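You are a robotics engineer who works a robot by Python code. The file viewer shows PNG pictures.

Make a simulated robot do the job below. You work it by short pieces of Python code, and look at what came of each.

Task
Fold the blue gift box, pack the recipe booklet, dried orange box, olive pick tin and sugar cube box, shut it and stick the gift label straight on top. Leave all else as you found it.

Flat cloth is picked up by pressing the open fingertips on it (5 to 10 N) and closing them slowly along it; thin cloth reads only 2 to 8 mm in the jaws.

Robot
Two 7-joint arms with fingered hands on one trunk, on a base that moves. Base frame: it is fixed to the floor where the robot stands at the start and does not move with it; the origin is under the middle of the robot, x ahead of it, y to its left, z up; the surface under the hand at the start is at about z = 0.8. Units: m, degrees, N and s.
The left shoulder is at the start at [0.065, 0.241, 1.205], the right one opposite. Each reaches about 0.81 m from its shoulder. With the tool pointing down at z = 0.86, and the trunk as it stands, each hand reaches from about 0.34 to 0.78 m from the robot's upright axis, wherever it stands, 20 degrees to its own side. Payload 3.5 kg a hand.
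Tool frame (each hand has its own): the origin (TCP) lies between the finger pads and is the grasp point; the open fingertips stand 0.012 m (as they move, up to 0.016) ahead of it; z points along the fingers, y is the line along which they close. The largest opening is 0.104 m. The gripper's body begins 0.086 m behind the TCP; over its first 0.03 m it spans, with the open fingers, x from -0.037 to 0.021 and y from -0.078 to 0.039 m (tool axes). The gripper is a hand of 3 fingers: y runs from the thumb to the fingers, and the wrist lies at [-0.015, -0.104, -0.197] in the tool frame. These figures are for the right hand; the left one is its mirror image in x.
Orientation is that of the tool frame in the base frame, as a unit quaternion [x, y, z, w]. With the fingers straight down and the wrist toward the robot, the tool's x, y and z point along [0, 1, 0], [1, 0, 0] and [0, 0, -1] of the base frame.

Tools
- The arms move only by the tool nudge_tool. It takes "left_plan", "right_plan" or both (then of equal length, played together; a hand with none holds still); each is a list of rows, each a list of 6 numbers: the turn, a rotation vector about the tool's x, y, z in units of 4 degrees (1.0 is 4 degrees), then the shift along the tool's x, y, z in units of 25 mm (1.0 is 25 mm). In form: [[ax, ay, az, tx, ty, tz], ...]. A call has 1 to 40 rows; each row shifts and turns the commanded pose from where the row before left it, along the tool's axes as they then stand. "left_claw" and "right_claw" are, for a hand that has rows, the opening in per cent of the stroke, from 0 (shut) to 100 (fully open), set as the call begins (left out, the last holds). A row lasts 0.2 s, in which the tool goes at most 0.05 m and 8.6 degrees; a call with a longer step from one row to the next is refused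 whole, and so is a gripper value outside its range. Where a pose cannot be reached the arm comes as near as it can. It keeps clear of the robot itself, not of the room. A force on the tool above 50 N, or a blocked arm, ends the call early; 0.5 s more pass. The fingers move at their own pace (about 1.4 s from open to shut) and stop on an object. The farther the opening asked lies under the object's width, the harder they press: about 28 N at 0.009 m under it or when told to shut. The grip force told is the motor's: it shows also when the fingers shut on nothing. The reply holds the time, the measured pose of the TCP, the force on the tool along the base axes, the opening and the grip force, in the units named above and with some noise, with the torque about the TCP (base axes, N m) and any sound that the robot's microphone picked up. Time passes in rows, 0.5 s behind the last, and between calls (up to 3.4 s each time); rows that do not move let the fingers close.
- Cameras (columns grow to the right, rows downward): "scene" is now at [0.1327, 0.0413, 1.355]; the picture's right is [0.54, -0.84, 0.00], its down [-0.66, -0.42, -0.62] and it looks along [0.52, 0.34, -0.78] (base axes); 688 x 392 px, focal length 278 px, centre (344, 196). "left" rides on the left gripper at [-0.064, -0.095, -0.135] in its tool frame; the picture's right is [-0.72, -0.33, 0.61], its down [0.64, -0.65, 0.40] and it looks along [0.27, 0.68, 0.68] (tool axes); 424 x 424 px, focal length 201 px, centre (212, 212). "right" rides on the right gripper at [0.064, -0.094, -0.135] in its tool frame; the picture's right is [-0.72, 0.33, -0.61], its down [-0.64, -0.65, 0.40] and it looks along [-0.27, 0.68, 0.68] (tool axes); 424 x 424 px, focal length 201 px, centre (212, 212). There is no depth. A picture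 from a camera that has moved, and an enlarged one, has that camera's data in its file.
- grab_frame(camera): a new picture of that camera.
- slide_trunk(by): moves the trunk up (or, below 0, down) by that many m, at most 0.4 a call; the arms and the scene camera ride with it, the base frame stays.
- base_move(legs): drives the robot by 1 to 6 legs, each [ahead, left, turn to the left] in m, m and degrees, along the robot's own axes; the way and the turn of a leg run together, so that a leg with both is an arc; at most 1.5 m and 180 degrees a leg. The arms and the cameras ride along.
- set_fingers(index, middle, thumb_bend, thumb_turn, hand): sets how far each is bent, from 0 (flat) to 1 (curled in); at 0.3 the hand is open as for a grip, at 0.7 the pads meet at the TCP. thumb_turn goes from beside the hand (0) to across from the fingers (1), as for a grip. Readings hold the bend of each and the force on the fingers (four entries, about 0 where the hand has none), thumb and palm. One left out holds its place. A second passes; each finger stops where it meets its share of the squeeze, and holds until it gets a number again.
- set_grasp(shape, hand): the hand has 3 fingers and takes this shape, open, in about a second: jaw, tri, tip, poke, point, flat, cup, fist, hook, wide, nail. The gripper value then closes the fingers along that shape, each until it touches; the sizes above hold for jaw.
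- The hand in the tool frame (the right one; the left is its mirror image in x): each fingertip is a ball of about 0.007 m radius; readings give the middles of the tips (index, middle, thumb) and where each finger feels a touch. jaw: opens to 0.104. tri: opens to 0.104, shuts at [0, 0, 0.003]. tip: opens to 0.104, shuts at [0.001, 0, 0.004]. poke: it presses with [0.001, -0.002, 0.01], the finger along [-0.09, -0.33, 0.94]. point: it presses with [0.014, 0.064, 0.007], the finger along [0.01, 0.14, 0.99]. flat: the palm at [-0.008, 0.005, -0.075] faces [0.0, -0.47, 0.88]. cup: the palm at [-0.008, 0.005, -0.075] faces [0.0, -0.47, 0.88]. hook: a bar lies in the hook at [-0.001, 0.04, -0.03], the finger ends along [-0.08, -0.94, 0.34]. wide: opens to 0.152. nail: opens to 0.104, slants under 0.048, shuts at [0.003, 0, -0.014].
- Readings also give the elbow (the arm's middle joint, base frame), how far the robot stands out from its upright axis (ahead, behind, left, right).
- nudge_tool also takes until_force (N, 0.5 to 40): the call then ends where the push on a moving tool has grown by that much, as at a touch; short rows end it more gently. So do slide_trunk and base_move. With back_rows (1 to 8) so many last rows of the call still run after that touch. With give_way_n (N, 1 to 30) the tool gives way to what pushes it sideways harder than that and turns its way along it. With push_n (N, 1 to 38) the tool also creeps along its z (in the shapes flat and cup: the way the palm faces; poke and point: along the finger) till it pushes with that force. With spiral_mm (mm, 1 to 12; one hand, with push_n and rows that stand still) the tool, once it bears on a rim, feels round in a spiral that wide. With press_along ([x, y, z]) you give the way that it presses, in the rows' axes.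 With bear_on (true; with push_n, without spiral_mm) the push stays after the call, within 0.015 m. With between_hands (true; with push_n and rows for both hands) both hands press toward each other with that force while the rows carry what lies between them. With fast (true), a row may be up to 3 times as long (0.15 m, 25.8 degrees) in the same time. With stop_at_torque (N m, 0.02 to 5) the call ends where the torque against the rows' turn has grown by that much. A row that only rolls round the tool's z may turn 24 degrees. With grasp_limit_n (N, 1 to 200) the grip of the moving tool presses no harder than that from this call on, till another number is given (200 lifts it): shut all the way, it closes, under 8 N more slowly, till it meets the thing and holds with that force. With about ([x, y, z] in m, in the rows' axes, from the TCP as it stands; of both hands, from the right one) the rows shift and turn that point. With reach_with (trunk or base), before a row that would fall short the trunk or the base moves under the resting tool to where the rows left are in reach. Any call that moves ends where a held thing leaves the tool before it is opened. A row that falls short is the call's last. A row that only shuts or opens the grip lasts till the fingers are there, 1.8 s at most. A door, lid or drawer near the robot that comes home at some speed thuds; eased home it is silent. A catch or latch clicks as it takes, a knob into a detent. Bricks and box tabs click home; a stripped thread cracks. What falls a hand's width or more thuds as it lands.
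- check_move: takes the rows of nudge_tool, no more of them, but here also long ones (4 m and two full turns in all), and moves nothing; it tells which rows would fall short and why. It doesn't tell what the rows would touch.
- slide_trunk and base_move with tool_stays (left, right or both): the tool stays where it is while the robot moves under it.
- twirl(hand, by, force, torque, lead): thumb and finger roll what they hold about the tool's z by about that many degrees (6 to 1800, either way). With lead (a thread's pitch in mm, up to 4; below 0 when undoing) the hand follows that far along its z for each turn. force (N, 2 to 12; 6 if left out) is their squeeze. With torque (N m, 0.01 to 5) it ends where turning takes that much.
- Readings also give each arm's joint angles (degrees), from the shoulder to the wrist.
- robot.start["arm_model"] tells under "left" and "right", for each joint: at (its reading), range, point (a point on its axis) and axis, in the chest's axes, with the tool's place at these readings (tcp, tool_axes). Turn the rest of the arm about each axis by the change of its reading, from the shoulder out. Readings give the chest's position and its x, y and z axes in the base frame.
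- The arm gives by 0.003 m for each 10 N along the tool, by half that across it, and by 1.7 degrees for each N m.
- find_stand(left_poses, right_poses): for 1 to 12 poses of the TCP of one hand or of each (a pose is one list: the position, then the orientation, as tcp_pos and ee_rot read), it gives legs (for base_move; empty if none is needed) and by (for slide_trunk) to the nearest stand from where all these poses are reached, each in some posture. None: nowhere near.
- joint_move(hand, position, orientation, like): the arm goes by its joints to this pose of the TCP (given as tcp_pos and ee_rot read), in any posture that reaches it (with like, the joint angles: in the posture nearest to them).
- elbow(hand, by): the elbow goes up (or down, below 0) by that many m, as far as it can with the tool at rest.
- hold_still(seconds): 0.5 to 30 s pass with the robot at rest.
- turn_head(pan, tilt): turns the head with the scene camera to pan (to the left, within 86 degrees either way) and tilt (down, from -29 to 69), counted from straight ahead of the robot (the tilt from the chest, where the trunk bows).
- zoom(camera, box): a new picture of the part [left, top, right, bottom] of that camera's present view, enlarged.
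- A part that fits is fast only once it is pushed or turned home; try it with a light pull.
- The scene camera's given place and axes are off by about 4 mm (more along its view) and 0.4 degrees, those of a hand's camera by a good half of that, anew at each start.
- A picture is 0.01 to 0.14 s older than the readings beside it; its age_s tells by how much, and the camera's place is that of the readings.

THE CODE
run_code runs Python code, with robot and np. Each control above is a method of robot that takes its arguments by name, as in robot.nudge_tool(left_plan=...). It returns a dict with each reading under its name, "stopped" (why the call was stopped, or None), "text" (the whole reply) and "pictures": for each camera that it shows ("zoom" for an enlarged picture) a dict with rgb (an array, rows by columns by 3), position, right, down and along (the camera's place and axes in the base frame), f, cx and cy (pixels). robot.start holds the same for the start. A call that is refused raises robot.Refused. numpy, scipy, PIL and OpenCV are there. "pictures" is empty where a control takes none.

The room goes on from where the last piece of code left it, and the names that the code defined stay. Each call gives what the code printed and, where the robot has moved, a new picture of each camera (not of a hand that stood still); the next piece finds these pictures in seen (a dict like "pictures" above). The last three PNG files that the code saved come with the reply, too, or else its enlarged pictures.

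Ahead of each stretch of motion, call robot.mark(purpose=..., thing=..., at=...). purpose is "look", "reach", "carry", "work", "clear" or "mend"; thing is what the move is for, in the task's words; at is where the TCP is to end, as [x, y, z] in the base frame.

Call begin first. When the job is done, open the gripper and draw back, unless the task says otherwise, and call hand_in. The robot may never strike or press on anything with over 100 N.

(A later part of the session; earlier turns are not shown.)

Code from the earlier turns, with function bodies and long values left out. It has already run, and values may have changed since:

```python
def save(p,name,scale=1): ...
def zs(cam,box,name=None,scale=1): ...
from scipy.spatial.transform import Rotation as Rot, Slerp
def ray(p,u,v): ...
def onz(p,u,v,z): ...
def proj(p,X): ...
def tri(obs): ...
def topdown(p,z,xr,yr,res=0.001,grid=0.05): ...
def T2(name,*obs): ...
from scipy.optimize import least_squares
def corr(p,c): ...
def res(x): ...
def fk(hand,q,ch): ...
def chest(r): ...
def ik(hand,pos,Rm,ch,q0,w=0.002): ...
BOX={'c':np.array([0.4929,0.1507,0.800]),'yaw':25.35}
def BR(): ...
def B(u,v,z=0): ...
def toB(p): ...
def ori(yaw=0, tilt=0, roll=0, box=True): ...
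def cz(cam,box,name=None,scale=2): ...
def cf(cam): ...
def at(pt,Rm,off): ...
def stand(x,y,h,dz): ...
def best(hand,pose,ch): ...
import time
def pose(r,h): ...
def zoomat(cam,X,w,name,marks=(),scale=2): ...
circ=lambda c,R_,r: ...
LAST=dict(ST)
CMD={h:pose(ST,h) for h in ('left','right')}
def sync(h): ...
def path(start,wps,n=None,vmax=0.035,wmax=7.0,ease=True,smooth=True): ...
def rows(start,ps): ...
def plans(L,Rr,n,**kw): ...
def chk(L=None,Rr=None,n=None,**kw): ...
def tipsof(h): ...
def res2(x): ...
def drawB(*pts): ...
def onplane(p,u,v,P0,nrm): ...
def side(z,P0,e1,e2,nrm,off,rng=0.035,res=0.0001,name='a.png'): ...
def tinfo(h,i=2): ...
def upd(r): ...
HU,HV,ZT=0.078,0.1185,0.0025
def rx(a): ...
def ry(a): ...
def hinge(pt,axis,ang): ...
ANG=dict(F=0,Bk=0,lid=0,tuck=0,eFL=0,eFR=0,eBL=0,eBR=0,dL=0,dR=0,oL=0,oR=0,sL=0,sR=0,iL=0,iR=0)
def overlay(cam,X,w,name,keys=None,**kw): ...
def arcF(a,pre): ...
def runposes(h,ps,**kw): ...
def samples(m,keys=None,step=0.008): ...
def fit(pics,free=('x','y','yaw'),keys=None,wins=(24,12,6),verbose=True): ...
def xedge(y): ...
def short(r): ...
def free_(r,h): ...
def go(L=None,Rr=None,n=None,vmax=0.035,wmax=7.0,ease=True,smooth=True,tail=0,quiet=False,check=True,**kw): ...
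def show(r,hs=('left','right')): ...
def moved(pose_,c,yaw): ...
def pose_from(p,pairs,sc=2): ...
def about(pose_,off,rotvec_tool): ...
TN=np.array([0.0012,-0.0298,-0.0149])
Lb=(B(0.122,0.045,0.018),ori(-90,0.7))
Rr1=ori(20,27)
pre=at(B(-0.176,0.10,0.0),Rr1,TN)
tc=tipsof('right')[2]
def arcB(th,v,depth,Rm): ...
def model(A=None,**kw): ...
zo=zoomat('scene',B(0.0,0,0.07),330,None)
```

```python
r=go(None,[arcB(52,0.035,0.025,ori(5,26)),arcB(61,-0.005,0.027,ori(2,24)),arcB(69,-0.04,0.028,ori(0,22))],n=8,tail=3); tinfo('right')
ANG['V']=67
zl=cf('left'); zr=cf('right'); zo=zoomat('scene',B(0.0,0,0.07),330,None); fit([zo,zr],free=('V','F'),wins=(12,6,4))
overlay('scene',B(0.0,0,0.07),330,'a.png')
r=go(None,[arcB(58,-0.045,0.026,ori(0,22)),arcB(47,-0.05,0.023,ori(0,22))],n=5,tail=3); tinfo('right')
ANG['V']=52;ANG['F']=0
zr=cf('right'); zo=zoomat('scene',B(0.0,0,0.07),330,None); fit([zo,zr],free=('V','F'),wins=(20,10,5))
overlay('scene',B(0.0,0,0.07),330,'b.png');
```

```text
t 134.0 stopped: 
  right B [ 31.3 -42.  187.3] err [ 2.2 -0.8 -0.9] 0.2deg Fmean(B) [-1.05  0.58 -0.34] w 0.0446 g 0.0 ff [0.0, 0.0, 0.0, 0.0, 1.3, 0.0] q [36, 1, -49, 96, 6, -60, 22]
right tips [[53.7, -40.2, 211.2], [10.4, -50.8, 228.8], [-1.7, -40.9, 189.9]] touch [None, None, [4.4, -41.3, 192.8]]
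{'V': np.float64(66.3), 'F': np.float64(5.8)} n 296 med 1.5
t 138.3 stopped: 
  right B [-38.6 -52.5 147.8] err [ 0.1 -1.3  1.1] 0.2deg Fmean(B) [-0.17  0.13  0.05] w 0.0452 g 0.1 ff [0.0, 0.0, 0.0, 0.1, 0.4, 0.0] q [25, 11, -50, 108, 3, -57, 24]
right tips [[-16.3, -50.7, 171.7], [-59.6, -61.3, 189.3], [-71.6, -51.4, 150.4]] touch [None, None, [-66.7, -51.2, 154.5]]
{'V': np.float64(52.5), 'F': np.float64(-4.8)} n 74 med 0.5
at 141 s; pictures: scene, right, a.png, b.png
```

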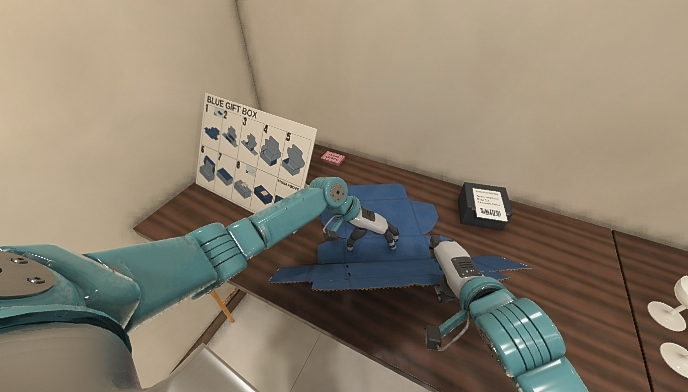

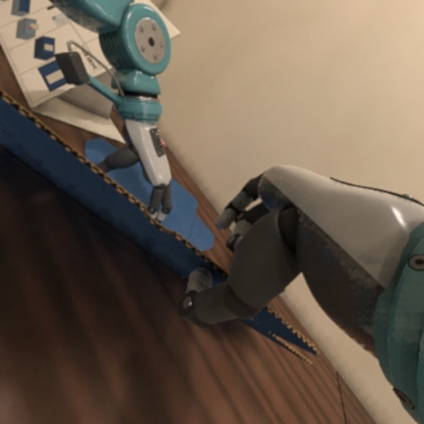

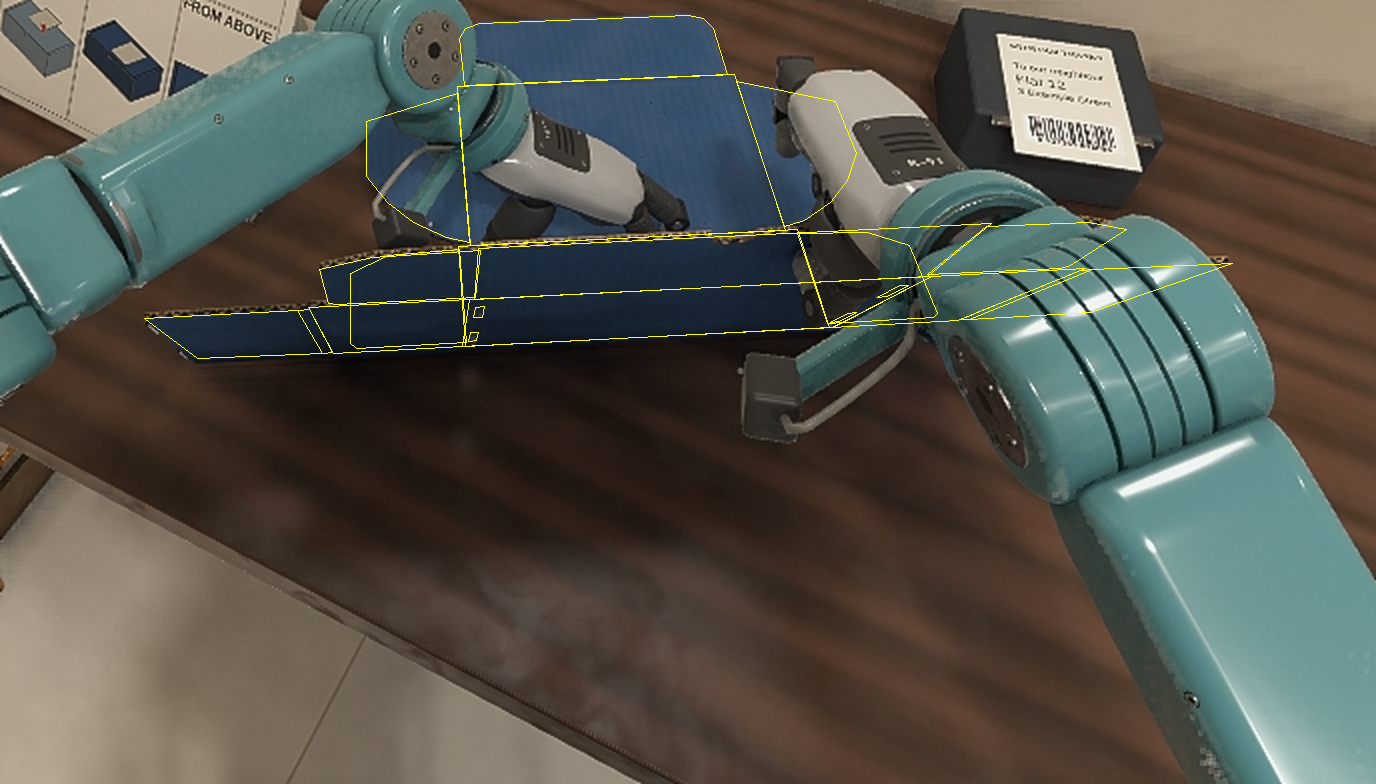

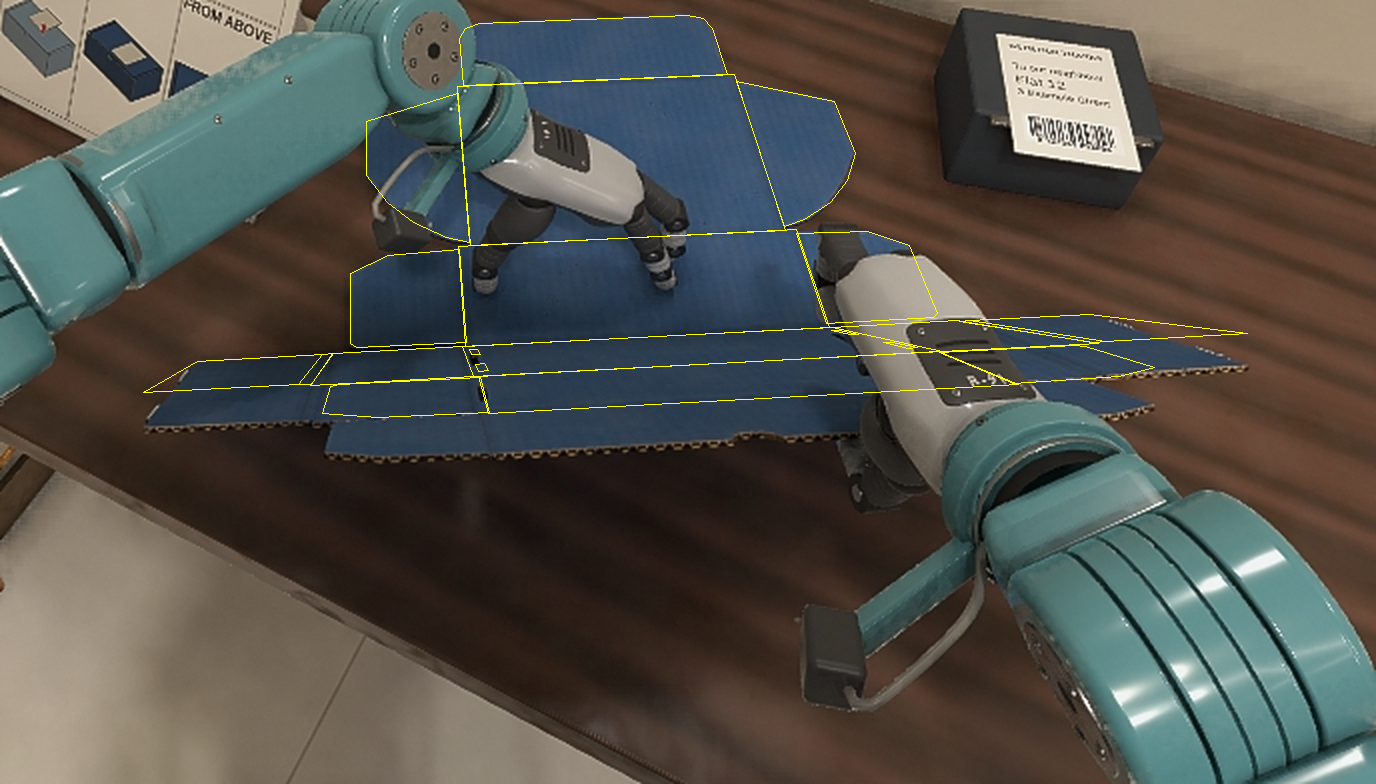

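```python
robot.mark(purpose='work',thing='rock the blue gift box onto its base',at=B(0.0,0.07,0.015).tolist())
sync('left'); Rq=ori(0,22)
Lp=path(CMD['left'],[(B(0.115,0.047,0.04),ori(-90,0.7)),(B(0.07,0.055,0.065),ori(-90,0.7)),(B(0.005,0.07,0.055),ori(-90,0.7))],n=11)
r=go([(B(0.115,0.047,0.04),ori(-90,0.7)),(B(0.07,0.055,0.065),ori(-90,0.7)),(B(0.005,0.07,0.055),ori(-90,0.7))],
     [arcB(35,-0.052,0.02,Rq),arcB(22,-0.055,0.016,Rq),at(B(-0.143,-0.06,0.024),Rq,TN)],n=12,tail=1); tinfo('right')
ANG.update(V=13,F=0,Bk=33)
zo=zoomat('scene',B(0.0,0,0.07),380,None); fit([zo],free=('x','y','yaw','V','Bk'),wins=(30,16,8,5))
overlay('scene',B(0.0,0,0.07),380,'b.png');
```

```text
t 144.6 stopped: 
  left B [ 3.6 71.3 49.4] err [-1.4  1.3 -5.6] 0.9deg F(B) [ 0.04 -0.64  0.  ] w 0.0946 g 0.1 ff [0.0, 0.0, 0.0, 0.0, 0.1, 0.0] q [17, 35, -30, 103, 52, -62, -26]
  right B [-108.4  -61.4   21.7] err [ 1.4 -0.2  0.4] 0.1deg F(B) [ 0.16 -0.12  0.8 ] w 0.0451 g 0.0 ff [0.0, 0.0, 0.0, 0.0, 0.0, 0.0] q [9, 19, -49, 101, -7, -34, 27]
right tips [[-86.0, -59.7, 45.6], [-129.3, -70.2, 63.2], [-141.4, -60.3, 24.4]] touch None
{'x': np.float64(460.0), 'y': np.float64(112.5), 'yaw': np.float64(35.5), 'V': np.float64(7.9), 'Bk': np.float64(17.9)} n 114 med 0.16
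at 147 s; pictures: scene, right, left, b.png
```

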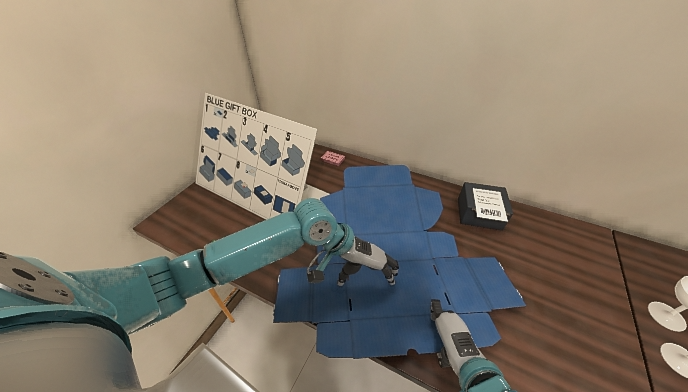

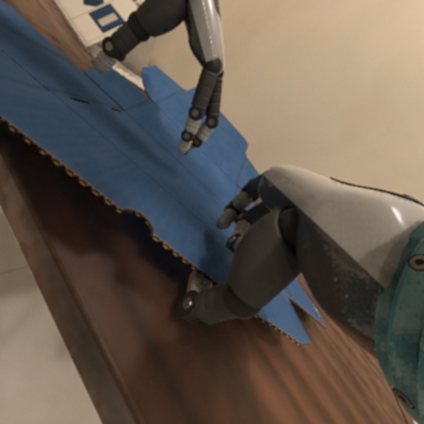

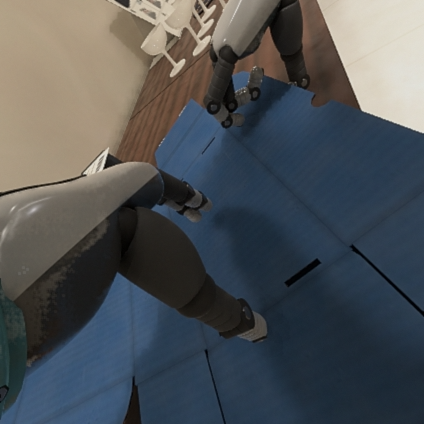

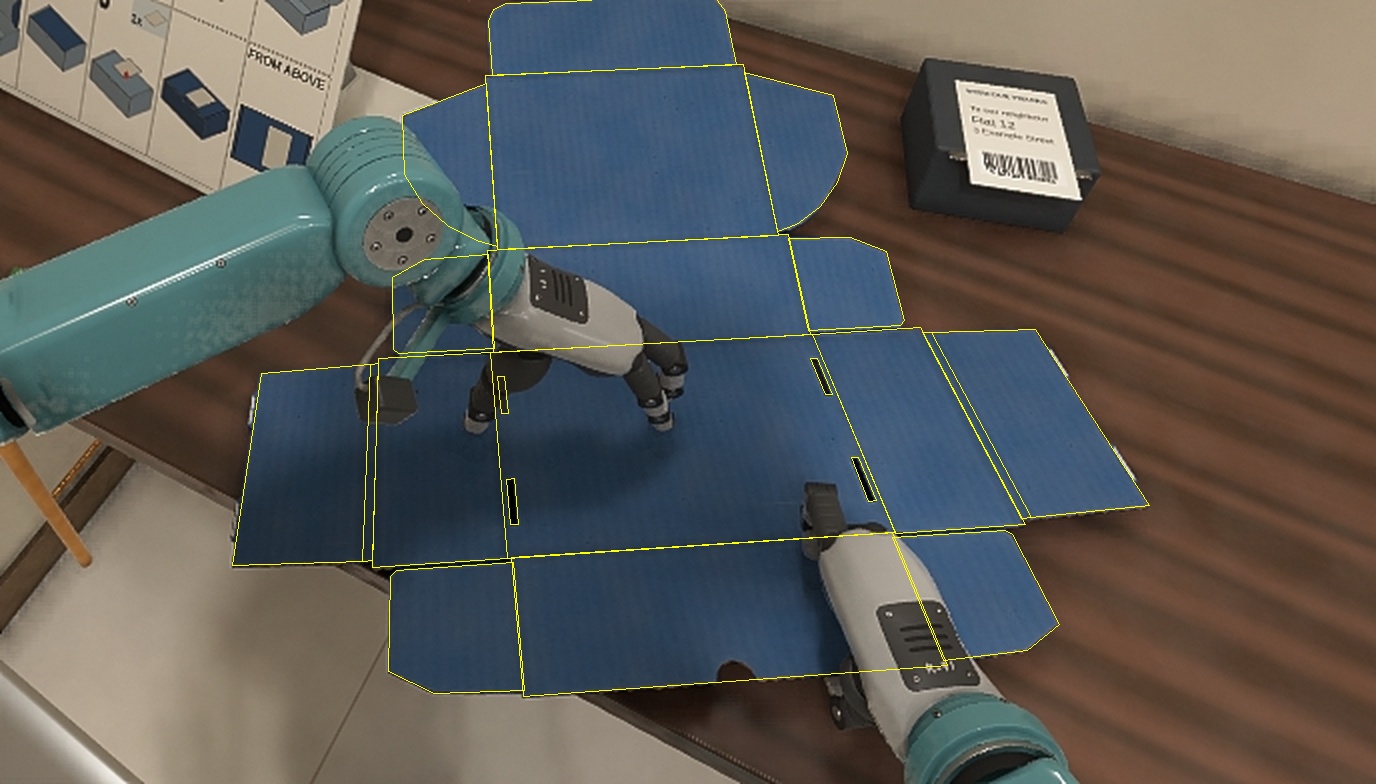

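```python
robot.mark(purpose='work',thing='hold the base of the blue gift box down',at=B(0.015,0.07,0.012).tolist())
r=go([(B(0.013,0.07,0.03),ori(-90,0.7)),(B(0.015,0.07,0.0145),ori(-90,0.7))],n=5,quiet=True)
r=go([CMD['left']],n=1,ease=False,tail=3,push_n=16,bear_on=True,check=False); tinfo('left'); tinfo('right')
ANG.update(V=0,F=24,Bk=26)
zo=zoomat('scene',B(0.0,0,0.07),380,None); fit([zo],free=('x','y','yaw','F','Bk'),wins=(20,10,5))
def arcFw(al,v,s,Rm):
    a=np.radians(al); return at(B(-0.0765-s*np.cos(a)-0.0105*np.sin(a),v,0.0025+s*np.sin(a)-0.0105*np.cos(a)),Rm,TN)
robot.mark(purpose='work',thing='fold the front wall up',at=arcFw(120,-0.06,0.063,Rq)[0].tolist())
r=go(None,[arcFw(a,-0.06,s,Rq) for a,s in((40,0.066),(60,0.064),(80,0.063),(100,0.063),(120,0.063))],n=10,tail=3); tinfo('right'); tinfo('left')
ANG.update(F=118)
zo=zoomat('scene',B(0.0,0,0.07),380,None); zl=cf('left'); zr=cf('right'); fit([zo,zl,zr],free=('x','y','yaw','F','Bk'),wins=(12,6,4))
overlay('scene',B(0.0,0,0.07),380,'b.png');
```

```text
t 149.9 stopped: 
  left B [16.  69.4 16.5] err [ 1.  -0.6  2. ] 0.8deg Fmean(B) [-2.08  3.19 12.51] w 0.093 g 0.2 ff [0.0, 10.9, 0.0, 0.1, 4.2, 0.1] q [17, 33, -31, 95, 54, -56, -33]
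left tips [[8.5, 10.1, 14.6], [26.2, 9.6, 14.0], [16.2, 128.1, 14.2]] touch [None, [22.7, 7.9, 7.0], [13.7, 134.3, 8.0]]
right tips [[-87.0, -59.0, 43.3], [-130.4, -69.3, 60.7], [-142.7, -59.8, 21.0]] touch [None, None, [-142.2, -58.6, 26.7]]
{'x': np.float64(461.8), 'y': np.float64(111.5), 'yaw': np.float64(35.8), 'F': np.float64(19.5), 'Bk': np.float64(21.8)} n 131 med 0.52
t 153.4 stopped: 
  right B [-20.8 -61.6  62.5] err [ 0.1 -0.1  2.8] 0.3deg Fmean(B) [-2.88 -0.26  1.74] w 0.0449 g 0.1 ff [0.0, 0.1, 0.1, 0.1, 2.9, 0.0] q [24, 10, -52, 90, 0, -39, 25]
right tips [[1.5, -60.2, 86.5], [-41.9, -70.4, 103.9], [-54.6, -60.9, 65.0]] touch [None, None, [-46.6, -63.6, 59.6]]
left tips [[9.5, 11.1, 11.2], [27.2, 10.7, 10.7], [17.1, 127.8, 8.8]] touch [None, [24.7, 7.4, 2.7], [14.9, 133.1, 3.1]]
{'x': np.float64(473.1), 'y': np.float64(116.6), 'yaw': np.float64(40.4), 'F': np.float64(100.7), 'Bk': np.float64(25.1)} n 246 med 0.42
at 156 s; pictures: scene, right, left, b.png
```

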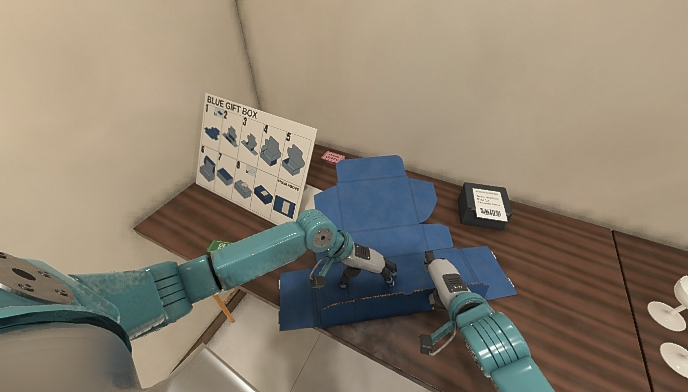

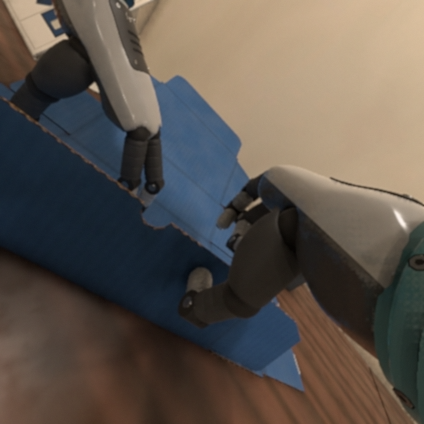

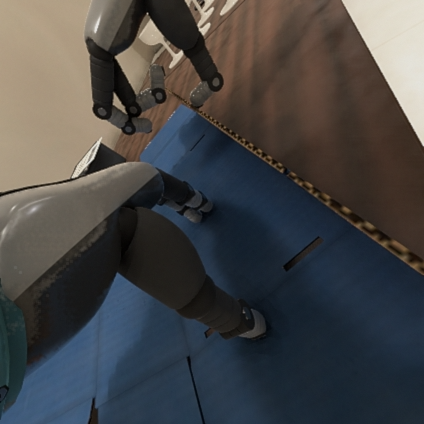

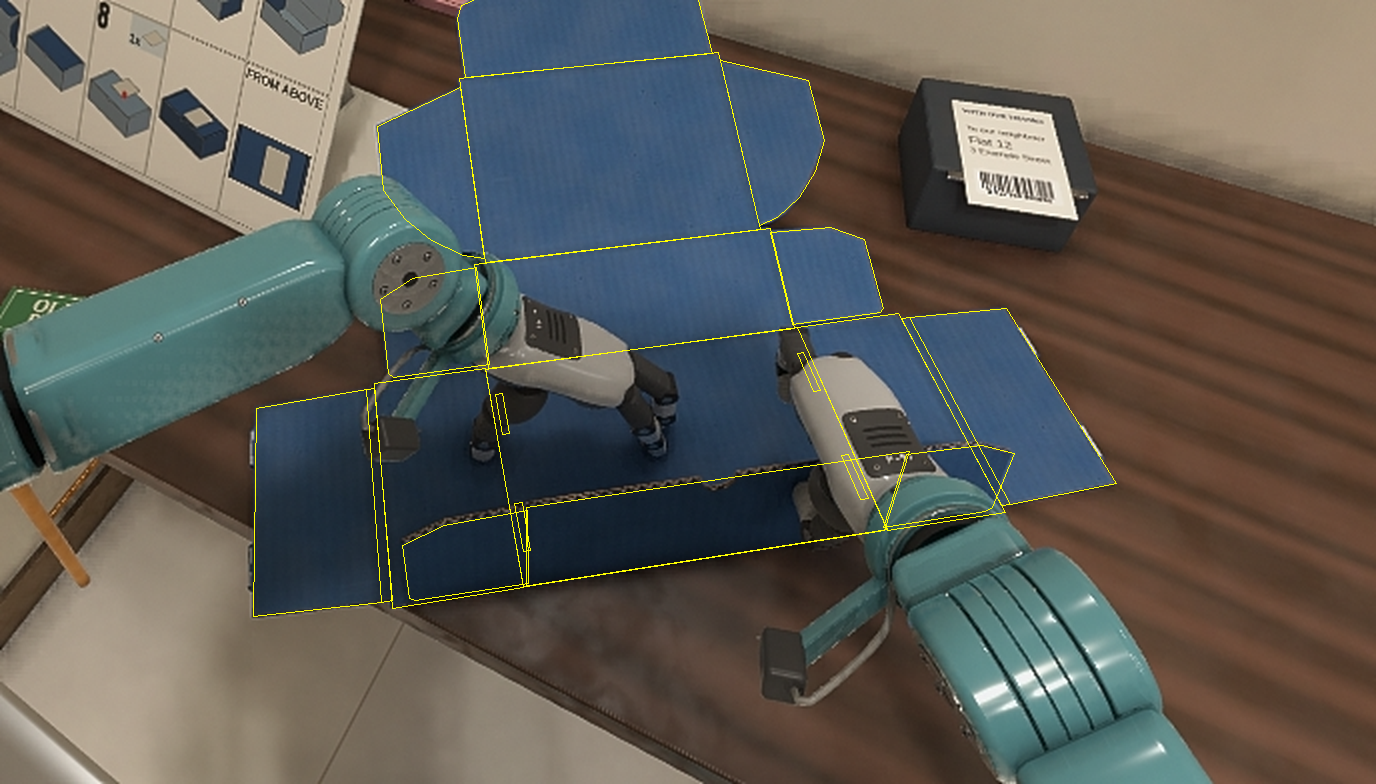

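```python
r=go([CMD['left']],n=1,ease=False,tail=2,push_n=22,bear_on=True,check=False,quiet=True); tinfo('left'); tinfo('right')
Rq=ori(-3,22)
r=go(None,[arcFw(a,-0.066,s,Rq) for a,s in((112,0.063),(127,0.063))],n=5,tail=3); tinfo('right')
ANG.update(F=124)
zo=zoomat('scene',B(0.0,0,0.07),380,None); zl=cf('left'); zr=cf('right'); fit([zo,zl,zr],free=('x','y','yaw','F','Bk'),wins=(12,6,4))
overlay('scene',B(-0.04,0,0.04),200,'a.png')
r=go(None,[arcFw(a,-0.066,s,Rq) for a,s in((105,0.063),(84,0.063))],n=5,tail=3); tinfo('right')
ANG.update(F=92)
zo=zoomat('scene',B(0.0,0,0.07),380,None); zl=cf('left'); zr=cf('right'); fit([zo,zl,zr],free=('x','y','yaw','F','Bk'),wins=(20,10,4))
overlay('scene',B(-0.04,0,0.04),200,'b.png');
```

```text
left tips [[-1.5, 12.5, 10.5], [16.3, 12.8, 10.3], [16.3, 127.9, 9.1]] touch [None, [13.0, 8.7, 1.4], [13.1, 134.5, 1.4]]
right tips [[-15.5, -56.1, 85.8], [-59.6, -62.8, 103.3], [-71.6, -52.4, 64.5]] touch [None, None, [-63.7, -57.3, 57.9]]
t 161.4 stopped: 
  right B [-17.4 -69.5  57.2] err [-3.5 -0.6  0.7] 0.2deg Fmean(B) [-3.   -0.06  0.53] w 0.0446 g 0.1 ff [0.0, 0.0, 0.0, 0.0, 3.1, 0.0] q [30, 9, -53, 83, 6, -35, 22]
right tips [[5.0, -69.0, 81.1], [-38.8, -77.1, 98.7], [-50.4, -67.7, 59.7]] touch [None, None, [-42.1, -72.4, 54.8]]
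{'x': np.float64(472.9), 'y': np.float64(117.1), 'yaw': np.float64(40.4), 'F': np.float64(126.6), 'Bk': np.float64(25.0)} n 310 med 0.52
t 167.5 stopped: 
  right B [-59.9 -68.8  61.2] err [ 0.5  0.1 -0.2] 0.1deg Fmean(B) [-0.45  0.42 -0.1 ] w 0.045 g 0.2 ff [0.2, 0.1, 0.1, 0.0, 0.8, 0.1] q [24, 16, -52, 94, 5, -38, 23]
right tips [[-37.4, -68.2, 85.1], [-81.2, -76.4, 102.7], [-93.5, -65.4, 63.7]] touch [None, None, [-87.0, -65.5, 64.4]]
{'x': np.float64(487.2), 'y': np.float64(128.1), 'yaw': np.float64(40.3), 'F': np.float64(65.6), 'Bk': np.float64(24.7)} n 157 med 0.84
at 170 s; pictures: scene, right, a.png, b.png
```

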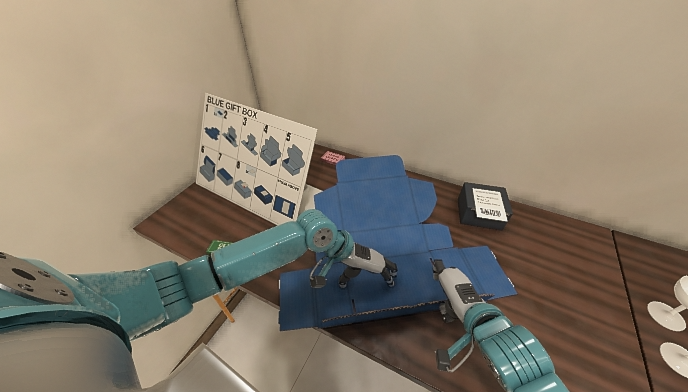

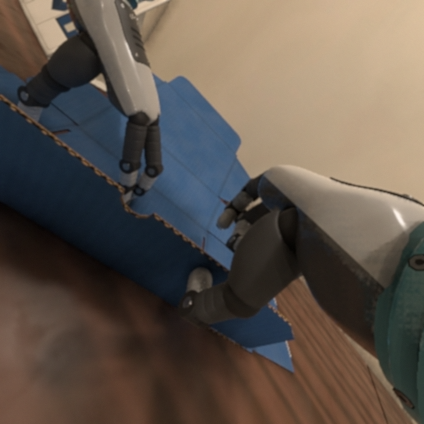

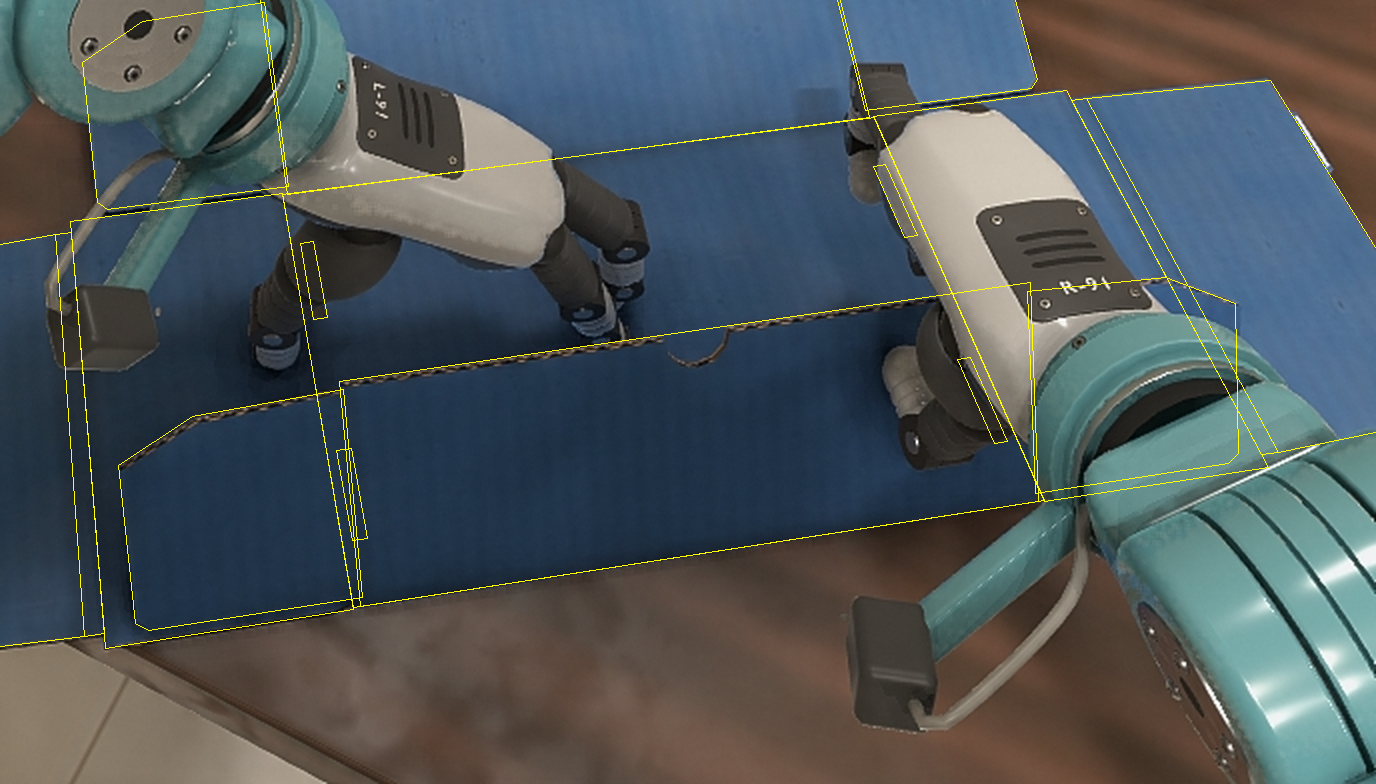

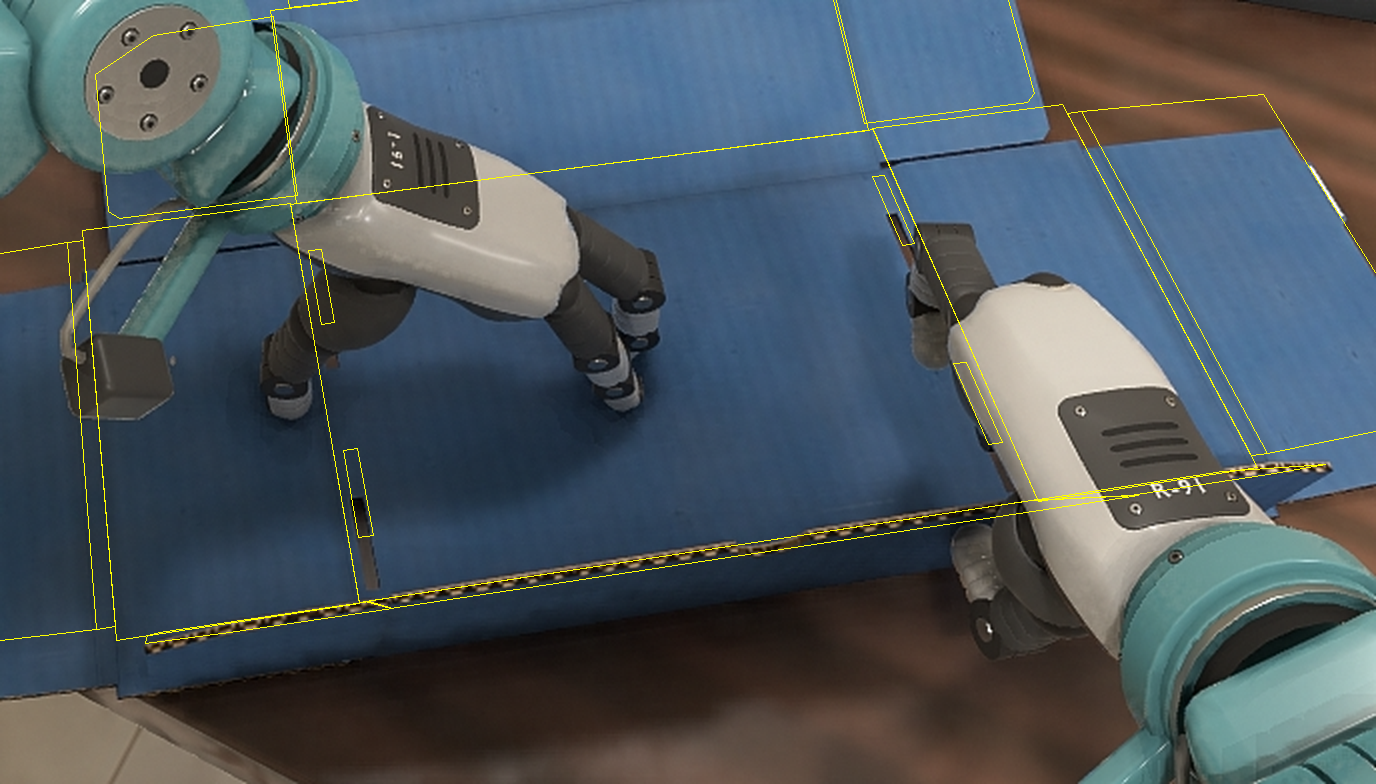

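```python
BOX['c'][:2]=(0.4729,0.1171); BOX['yaw']=40.4; ANG.update(F=84,Bk=25)
robot.mark(purpose='work',thing='hold the base of the blue gift box down',at=B(0.04,0.07,0.012).tolist())
sync('left'); p,Rm=CMD['left']; Lr=ori(-90,0.7)
r=go([(p+np.array([0,0,0.014]),Rm),(B(0.028,0.07,0.027),Lr),(B(0.038,0.07,0.021),Lr)],n=5,quiet=True); print(r['left_finger forces'],toB(CMD['left'][0]))
r=go([(B(0.038,0.07,0.0135),Lr)],n=2,ease=False,tail=3,push_n=22,bear_on=True,check=False); tinfo('left')
robot.mark(purpose='work',thing='overbend the front wall',at=arcFw(148,-0.05,0.063,Rq)[0].tolist())
r=go(None,[arcFw(a,v,0.063,Rq) for a,v in((105,-0.064),(127,-0.06),(150,-0.055))],n=8,tail=3); tinfo('right')
ANG.update(F=148)
zo=zoomat('scene',B(0.0,0,0.07),380,None); fit([zo],free=('x','y','yaw','Bk'),keys=['oL','iL','oR','iR','lid','tuck','dR','dL','eBR'],wins=(8,4))
overlay('scene',B(-0.04,0,0.04),200,'a.png')
r=go(None,[arcFw(a,v,0.063,Rq) for a,v in((125,-0.052),(100,-0.048),(72,-0.045))],n=7,tail=3); tinfo('right')
ANG.update(F=86)
zo=overlay('scene',B(-0.04,0,0.04),200,'b.png');
```

```text
[0.1, 8.5, 0.0, 0.0, 0.0, 0.0] [0.038 0.07  0.021]
t 173.5 stopped: 
  left B [34.8 67.8 12.4] err [-3.2 -2.2 -1.1] 1.4deg Fmean(B) [-5.3   3.75 24.4 ] w 0.0972 g 0.0 ff [0.0, 20.2, 0.1, 0.1, 3.8, 0.1] q [19, 32, -30, 90, 54, -54, -32]
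left tips [[27.5, 8.4, 11.3], [45.8, 8.9, 10.3], [34.7, 128.4, 9.0]] touch [None, [44.3, 4.6, 2.5], [35.4, 128.0, 3.4]]
t 176.3 stopped: 
  right B [  5.9 -61.   44.2] err [-0.  -3.   3.8] 0.4deg Fmean(B) [-7.31 -4.18  7.8 ] w 0.0445 g 0.1 ff [0.0, 0.1, 0.0, 0.0, 11.3, 0.0] q [31, 4, -53, 74, 5, -31, 22]
right tips [[28.4, -60.2, 68.1], [-15.4, -68.4, 85.8], [-27.7, -58.8, 47.0]] touch [None, None, [-19.7, -63.2, 41.8]]
{'x': np.float64(480.6), 'y': np.float64(119.7), 'yaw': np.float64(42.2), 'Bk': np.float64(24.8)} n 102 med 0.25
t 181.0 stopped: 
  right B [-72.3 -50.3  57.7] err [ 0.7 -1.3  1.2] 0.1deg Fmean(B) [-0.14 -0.04 -0.05] w 0.0452 g 0.2 ff [0.1, 0.0, 0.0, 0.0, 0.0, 0.1] q [21, 14, -52, 95, 3, -38, 23]
right tips [[-49.8, -50.5, 81.6], [-93.9, -57.2, 99.2], [-105.3, -46.3, 60.2]] touch None
at 181 s; pictures: scene, right, left, a.png, b.png
```

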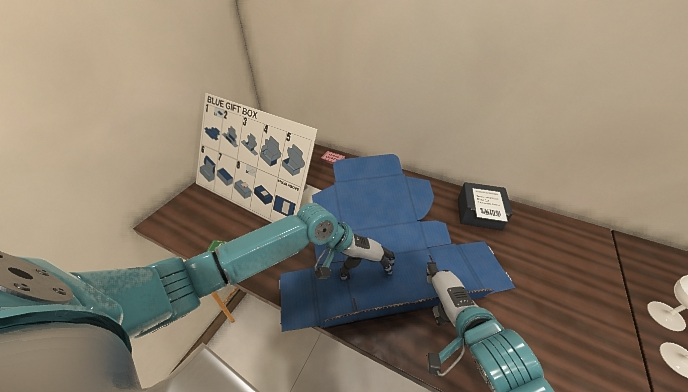

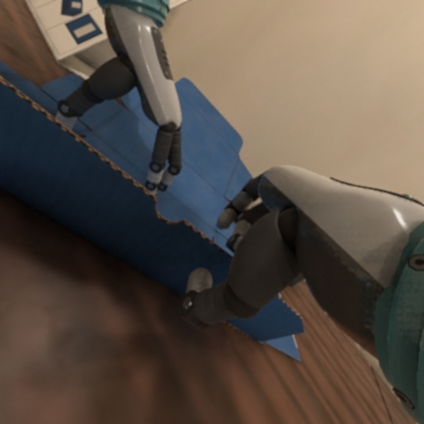

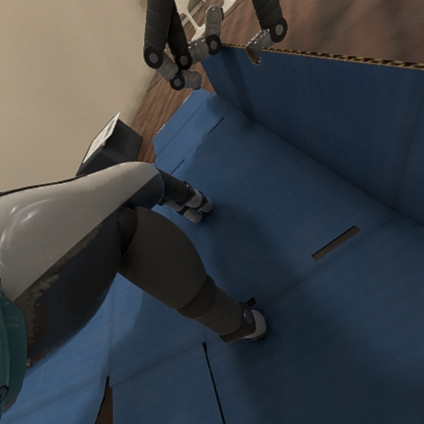

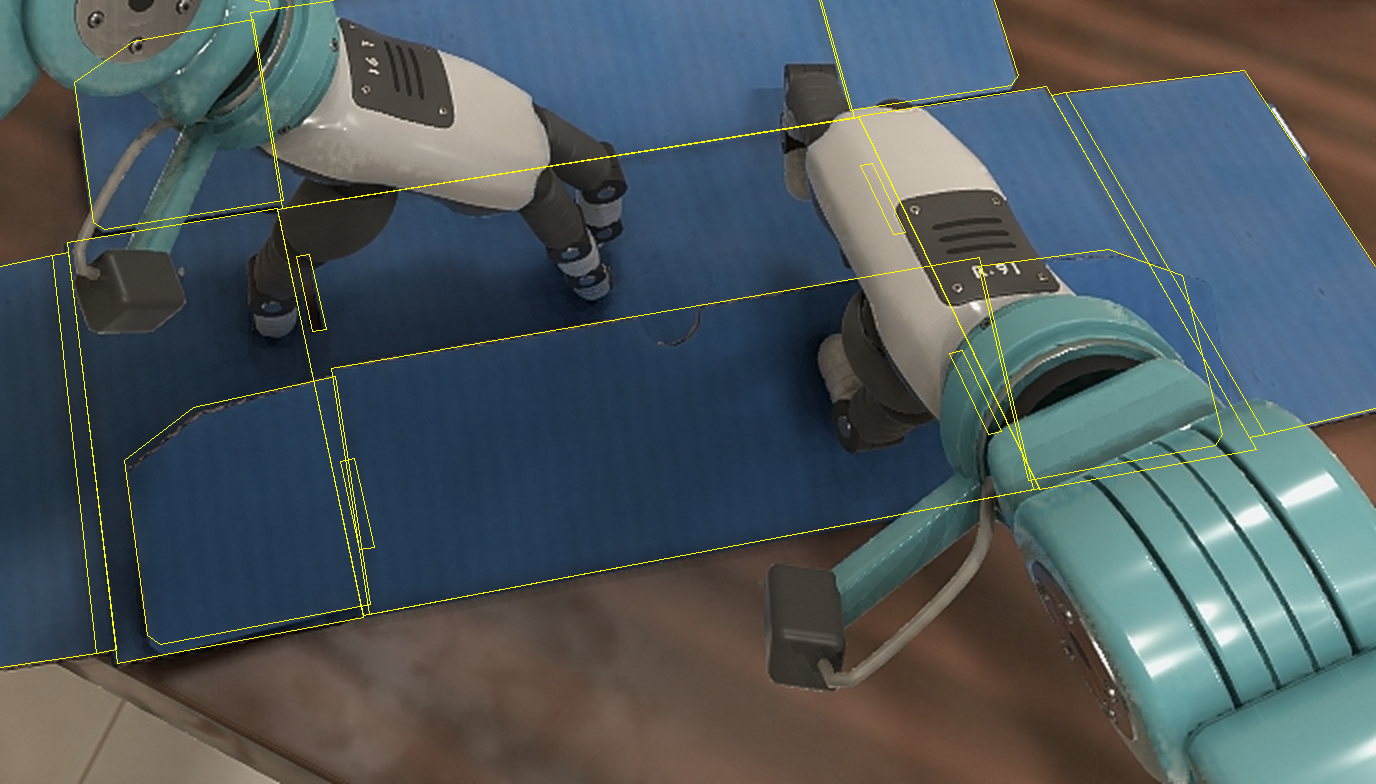

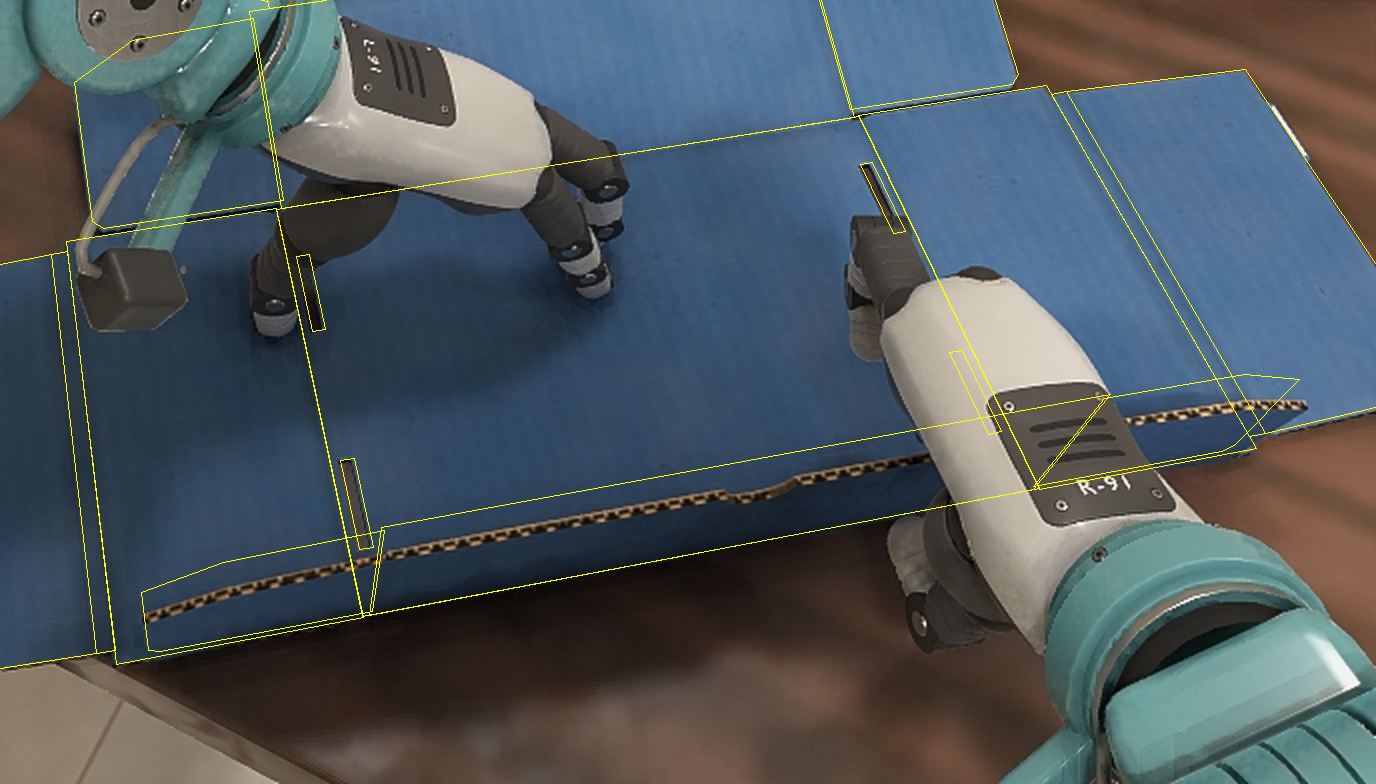

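```python
def truesync(hs=('left','right')):
    def q(row):
        c=robot.check_move(**{h+'_plan':[row] for h in hs})
        return {h:np.array(c[h+' fingertips at the last pose, as now bent (base frame)']) for h in hs}
    a=q([0,0,0,0,0,0.]); bx=q([0,0,0,40,0,0.]); bz=q([0,0,0,0,0,40.])
    for h in hs:
        ex=(bx[h]-a[h]).mean(0); ez=(bz[h]-a[h]).mean(0); ez/=np.linalg.norm(ez); ex-=ez*(ex@ez); ex/=np.linalg.norm(ex)
        Rm=np.c_[ex,np.cross(ez,ex),ez]; p=(a[h]-np.array(LAST[h+'_fingertips'])@Rm.T).mean(0); CMD[h]=(p,Rm)
t0=time.time(); truesync(); print(time.time()-t0)
for h in CMD:
    p,Rm=pose(LAST,h); print(h,np.round(BR().T@(CMD[h][0]-p)*1000,1),np.round(np.degrees(Rot.from_matrix(Rm.T@CMD[h][1]).as_rotvec()),2))
def angfit(key,poly,idx,p,px,sc=2):
    # angle so that the polygon's edge idx passes through the pixel
    def f(a):
        m=model(**{key:a[0]})[poly]; A,Bq=proj(p,m[idx]),proj(p,m[idx+1]); e=(Bq-A)/np.linalg.norm(Bq-A); d=np.array(px)/sc-A
        return [e[0]*d[1]-e[1]*d[0]]
    return least_squares(f,[ANG[key]]).x[0]
print(angfit('F','F',1,zo,(600,513)))
ANG['F']=81
overlay('left',B(-0.08,0,0.04),330,'a.png',keys=['F','eFR','eFL','base']); overlay('right',B(-0.08,0.05,0.04),330,'b.png',keys=['F','eFR','eFL','base']);
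```

```text
10.43349003791809
left [ -2.    4.3 -14.7] [ 2.21 -0.62  0.38]
right [-0.9  0.  -0.7] [0.07 0.02 0.04]
80.656726801119
at 185 s; pictures: scene, a.png, b.png
```

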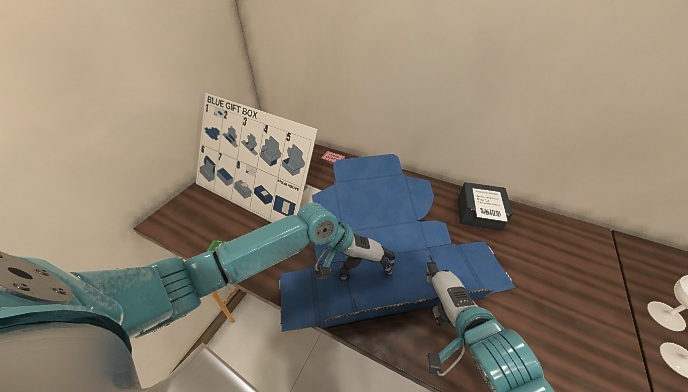

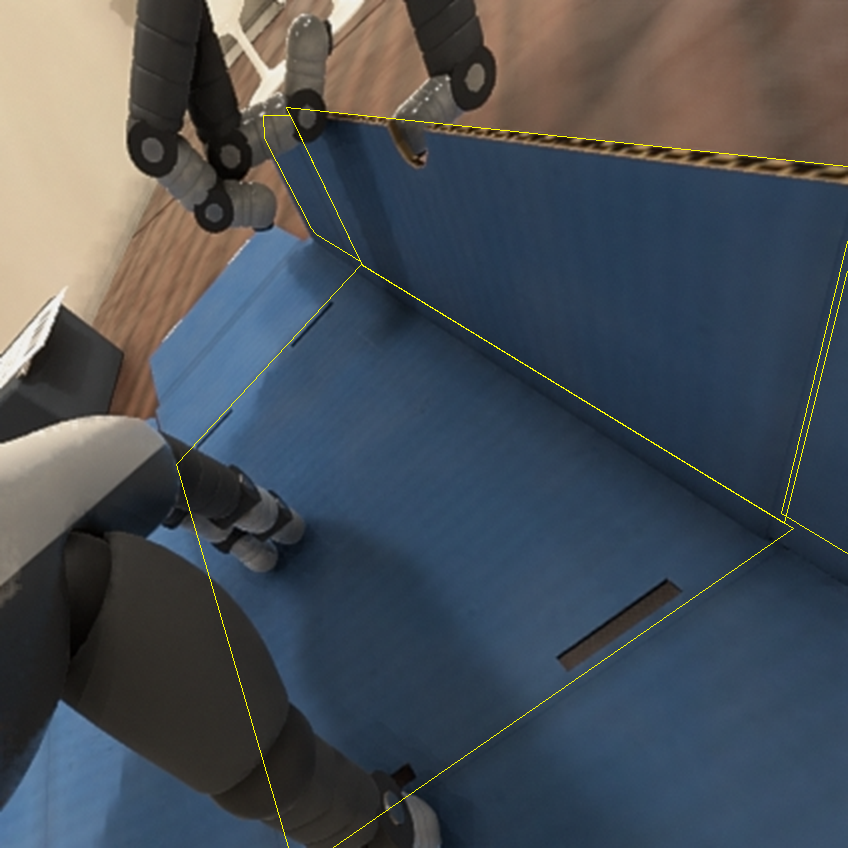

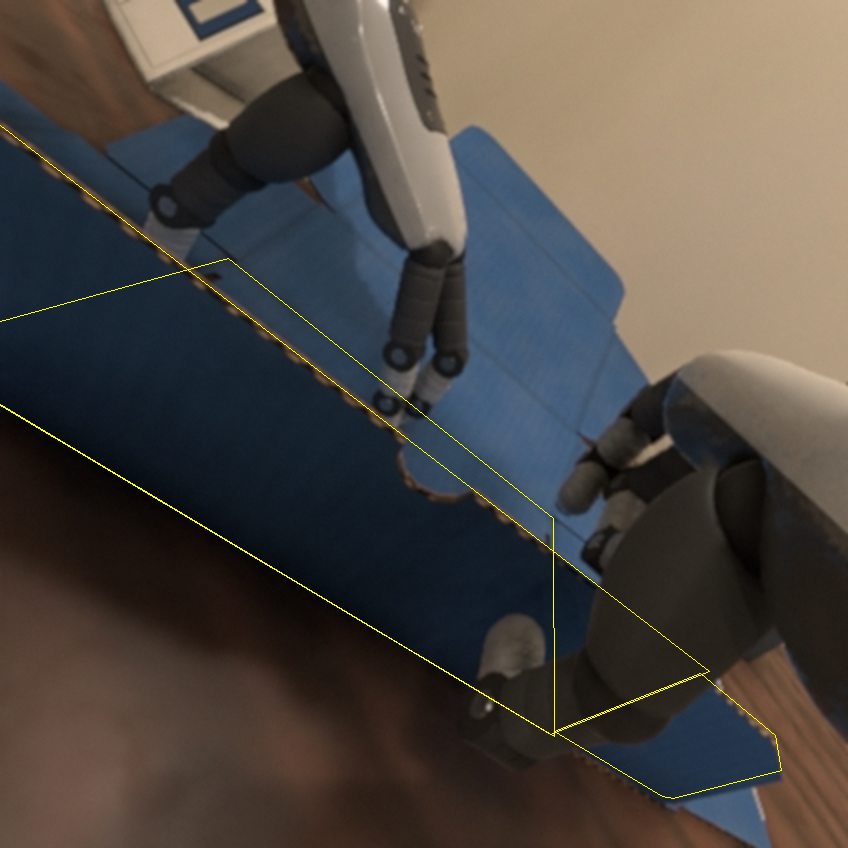

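```python
robot.mark(purpose='reach',thing='front wall of the blue gift box, as a handle',at=B(-0.0795,-0.04,0.052).tolist())
r=go(None,[(B(-0.085,-0.042,0.092),ori(0,4))],n=4,quiet=True)
r=upd(robot.set_grasp(shape='jaw',hand='right'))
r=go(None,[(B(-0.0815,-0.04,0.065),ori(0,0)),(B(-0.0795,-0.04,0.054),ori(0,0))],n=5,tail=4,right_claw=0); tinfo('right')
p,Rm=CMD['left']
robot.mark(purpose='clear',thing='left hand from the blue gift box',at=[0.47,0.24,0.99])
r=go([(p+np.array([0,0,0.05]),Rm),(B(0.04,0.075,0.12),ori(-80,0)),(np.array([0.49,0.235,0.99]),ori(-10,0,box=False))],n=10)
zo=overlay('scene',B(0.05,0,0.04),400,None); ANG['F']=90
fit([zo],free=('x','y','yaw','Bk'),keys=['oL','iL','oR','iR','lid','tuck','dR','dL','eBR','eBL'],wins=(10,5))
overlay('scene',B(0.05,0,0.04),400,'b.png');
```

```text
t 189.5 stopped: 
  right B [-79.1 -40.8  53.7] err [ 0.4 -0.8 -0.3] 0.3deg Fmean(B) [-0.1  -0.13  0.06] w 0.0574 g 0.0 ff [0.1, 0.0, 0.0, 0.0, 0.1, 0.0] q [36, 10, -57, 89, 22, -62, 16]
right tips [[-25.9, -34.5, 49.5], [-54.7, -52.2, 50.6], [-108.3, -41.3, 50.7]] touch None
t 192.2 stopped: 
  left B [ 83.9  78.1 191.3] err [-0.6 -0.9  1.3] 0.2deg F(B) [-0.12 -0.43  0.  ] w 0.0951 g 0.1 ff [0.0, 0.0, 0.0, 0.1, 0.0, 0.1] q [28, 33, -20, 116, 31, -88, 22]
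{'x': np.float64(455.5), 'y': np.float64(170.0), 'yaw': np.float64(33.3), 'Bk': np.float64(20.9)} n 15 med 0.41
at 194 s; pictures: scene, right, left, b.png
```

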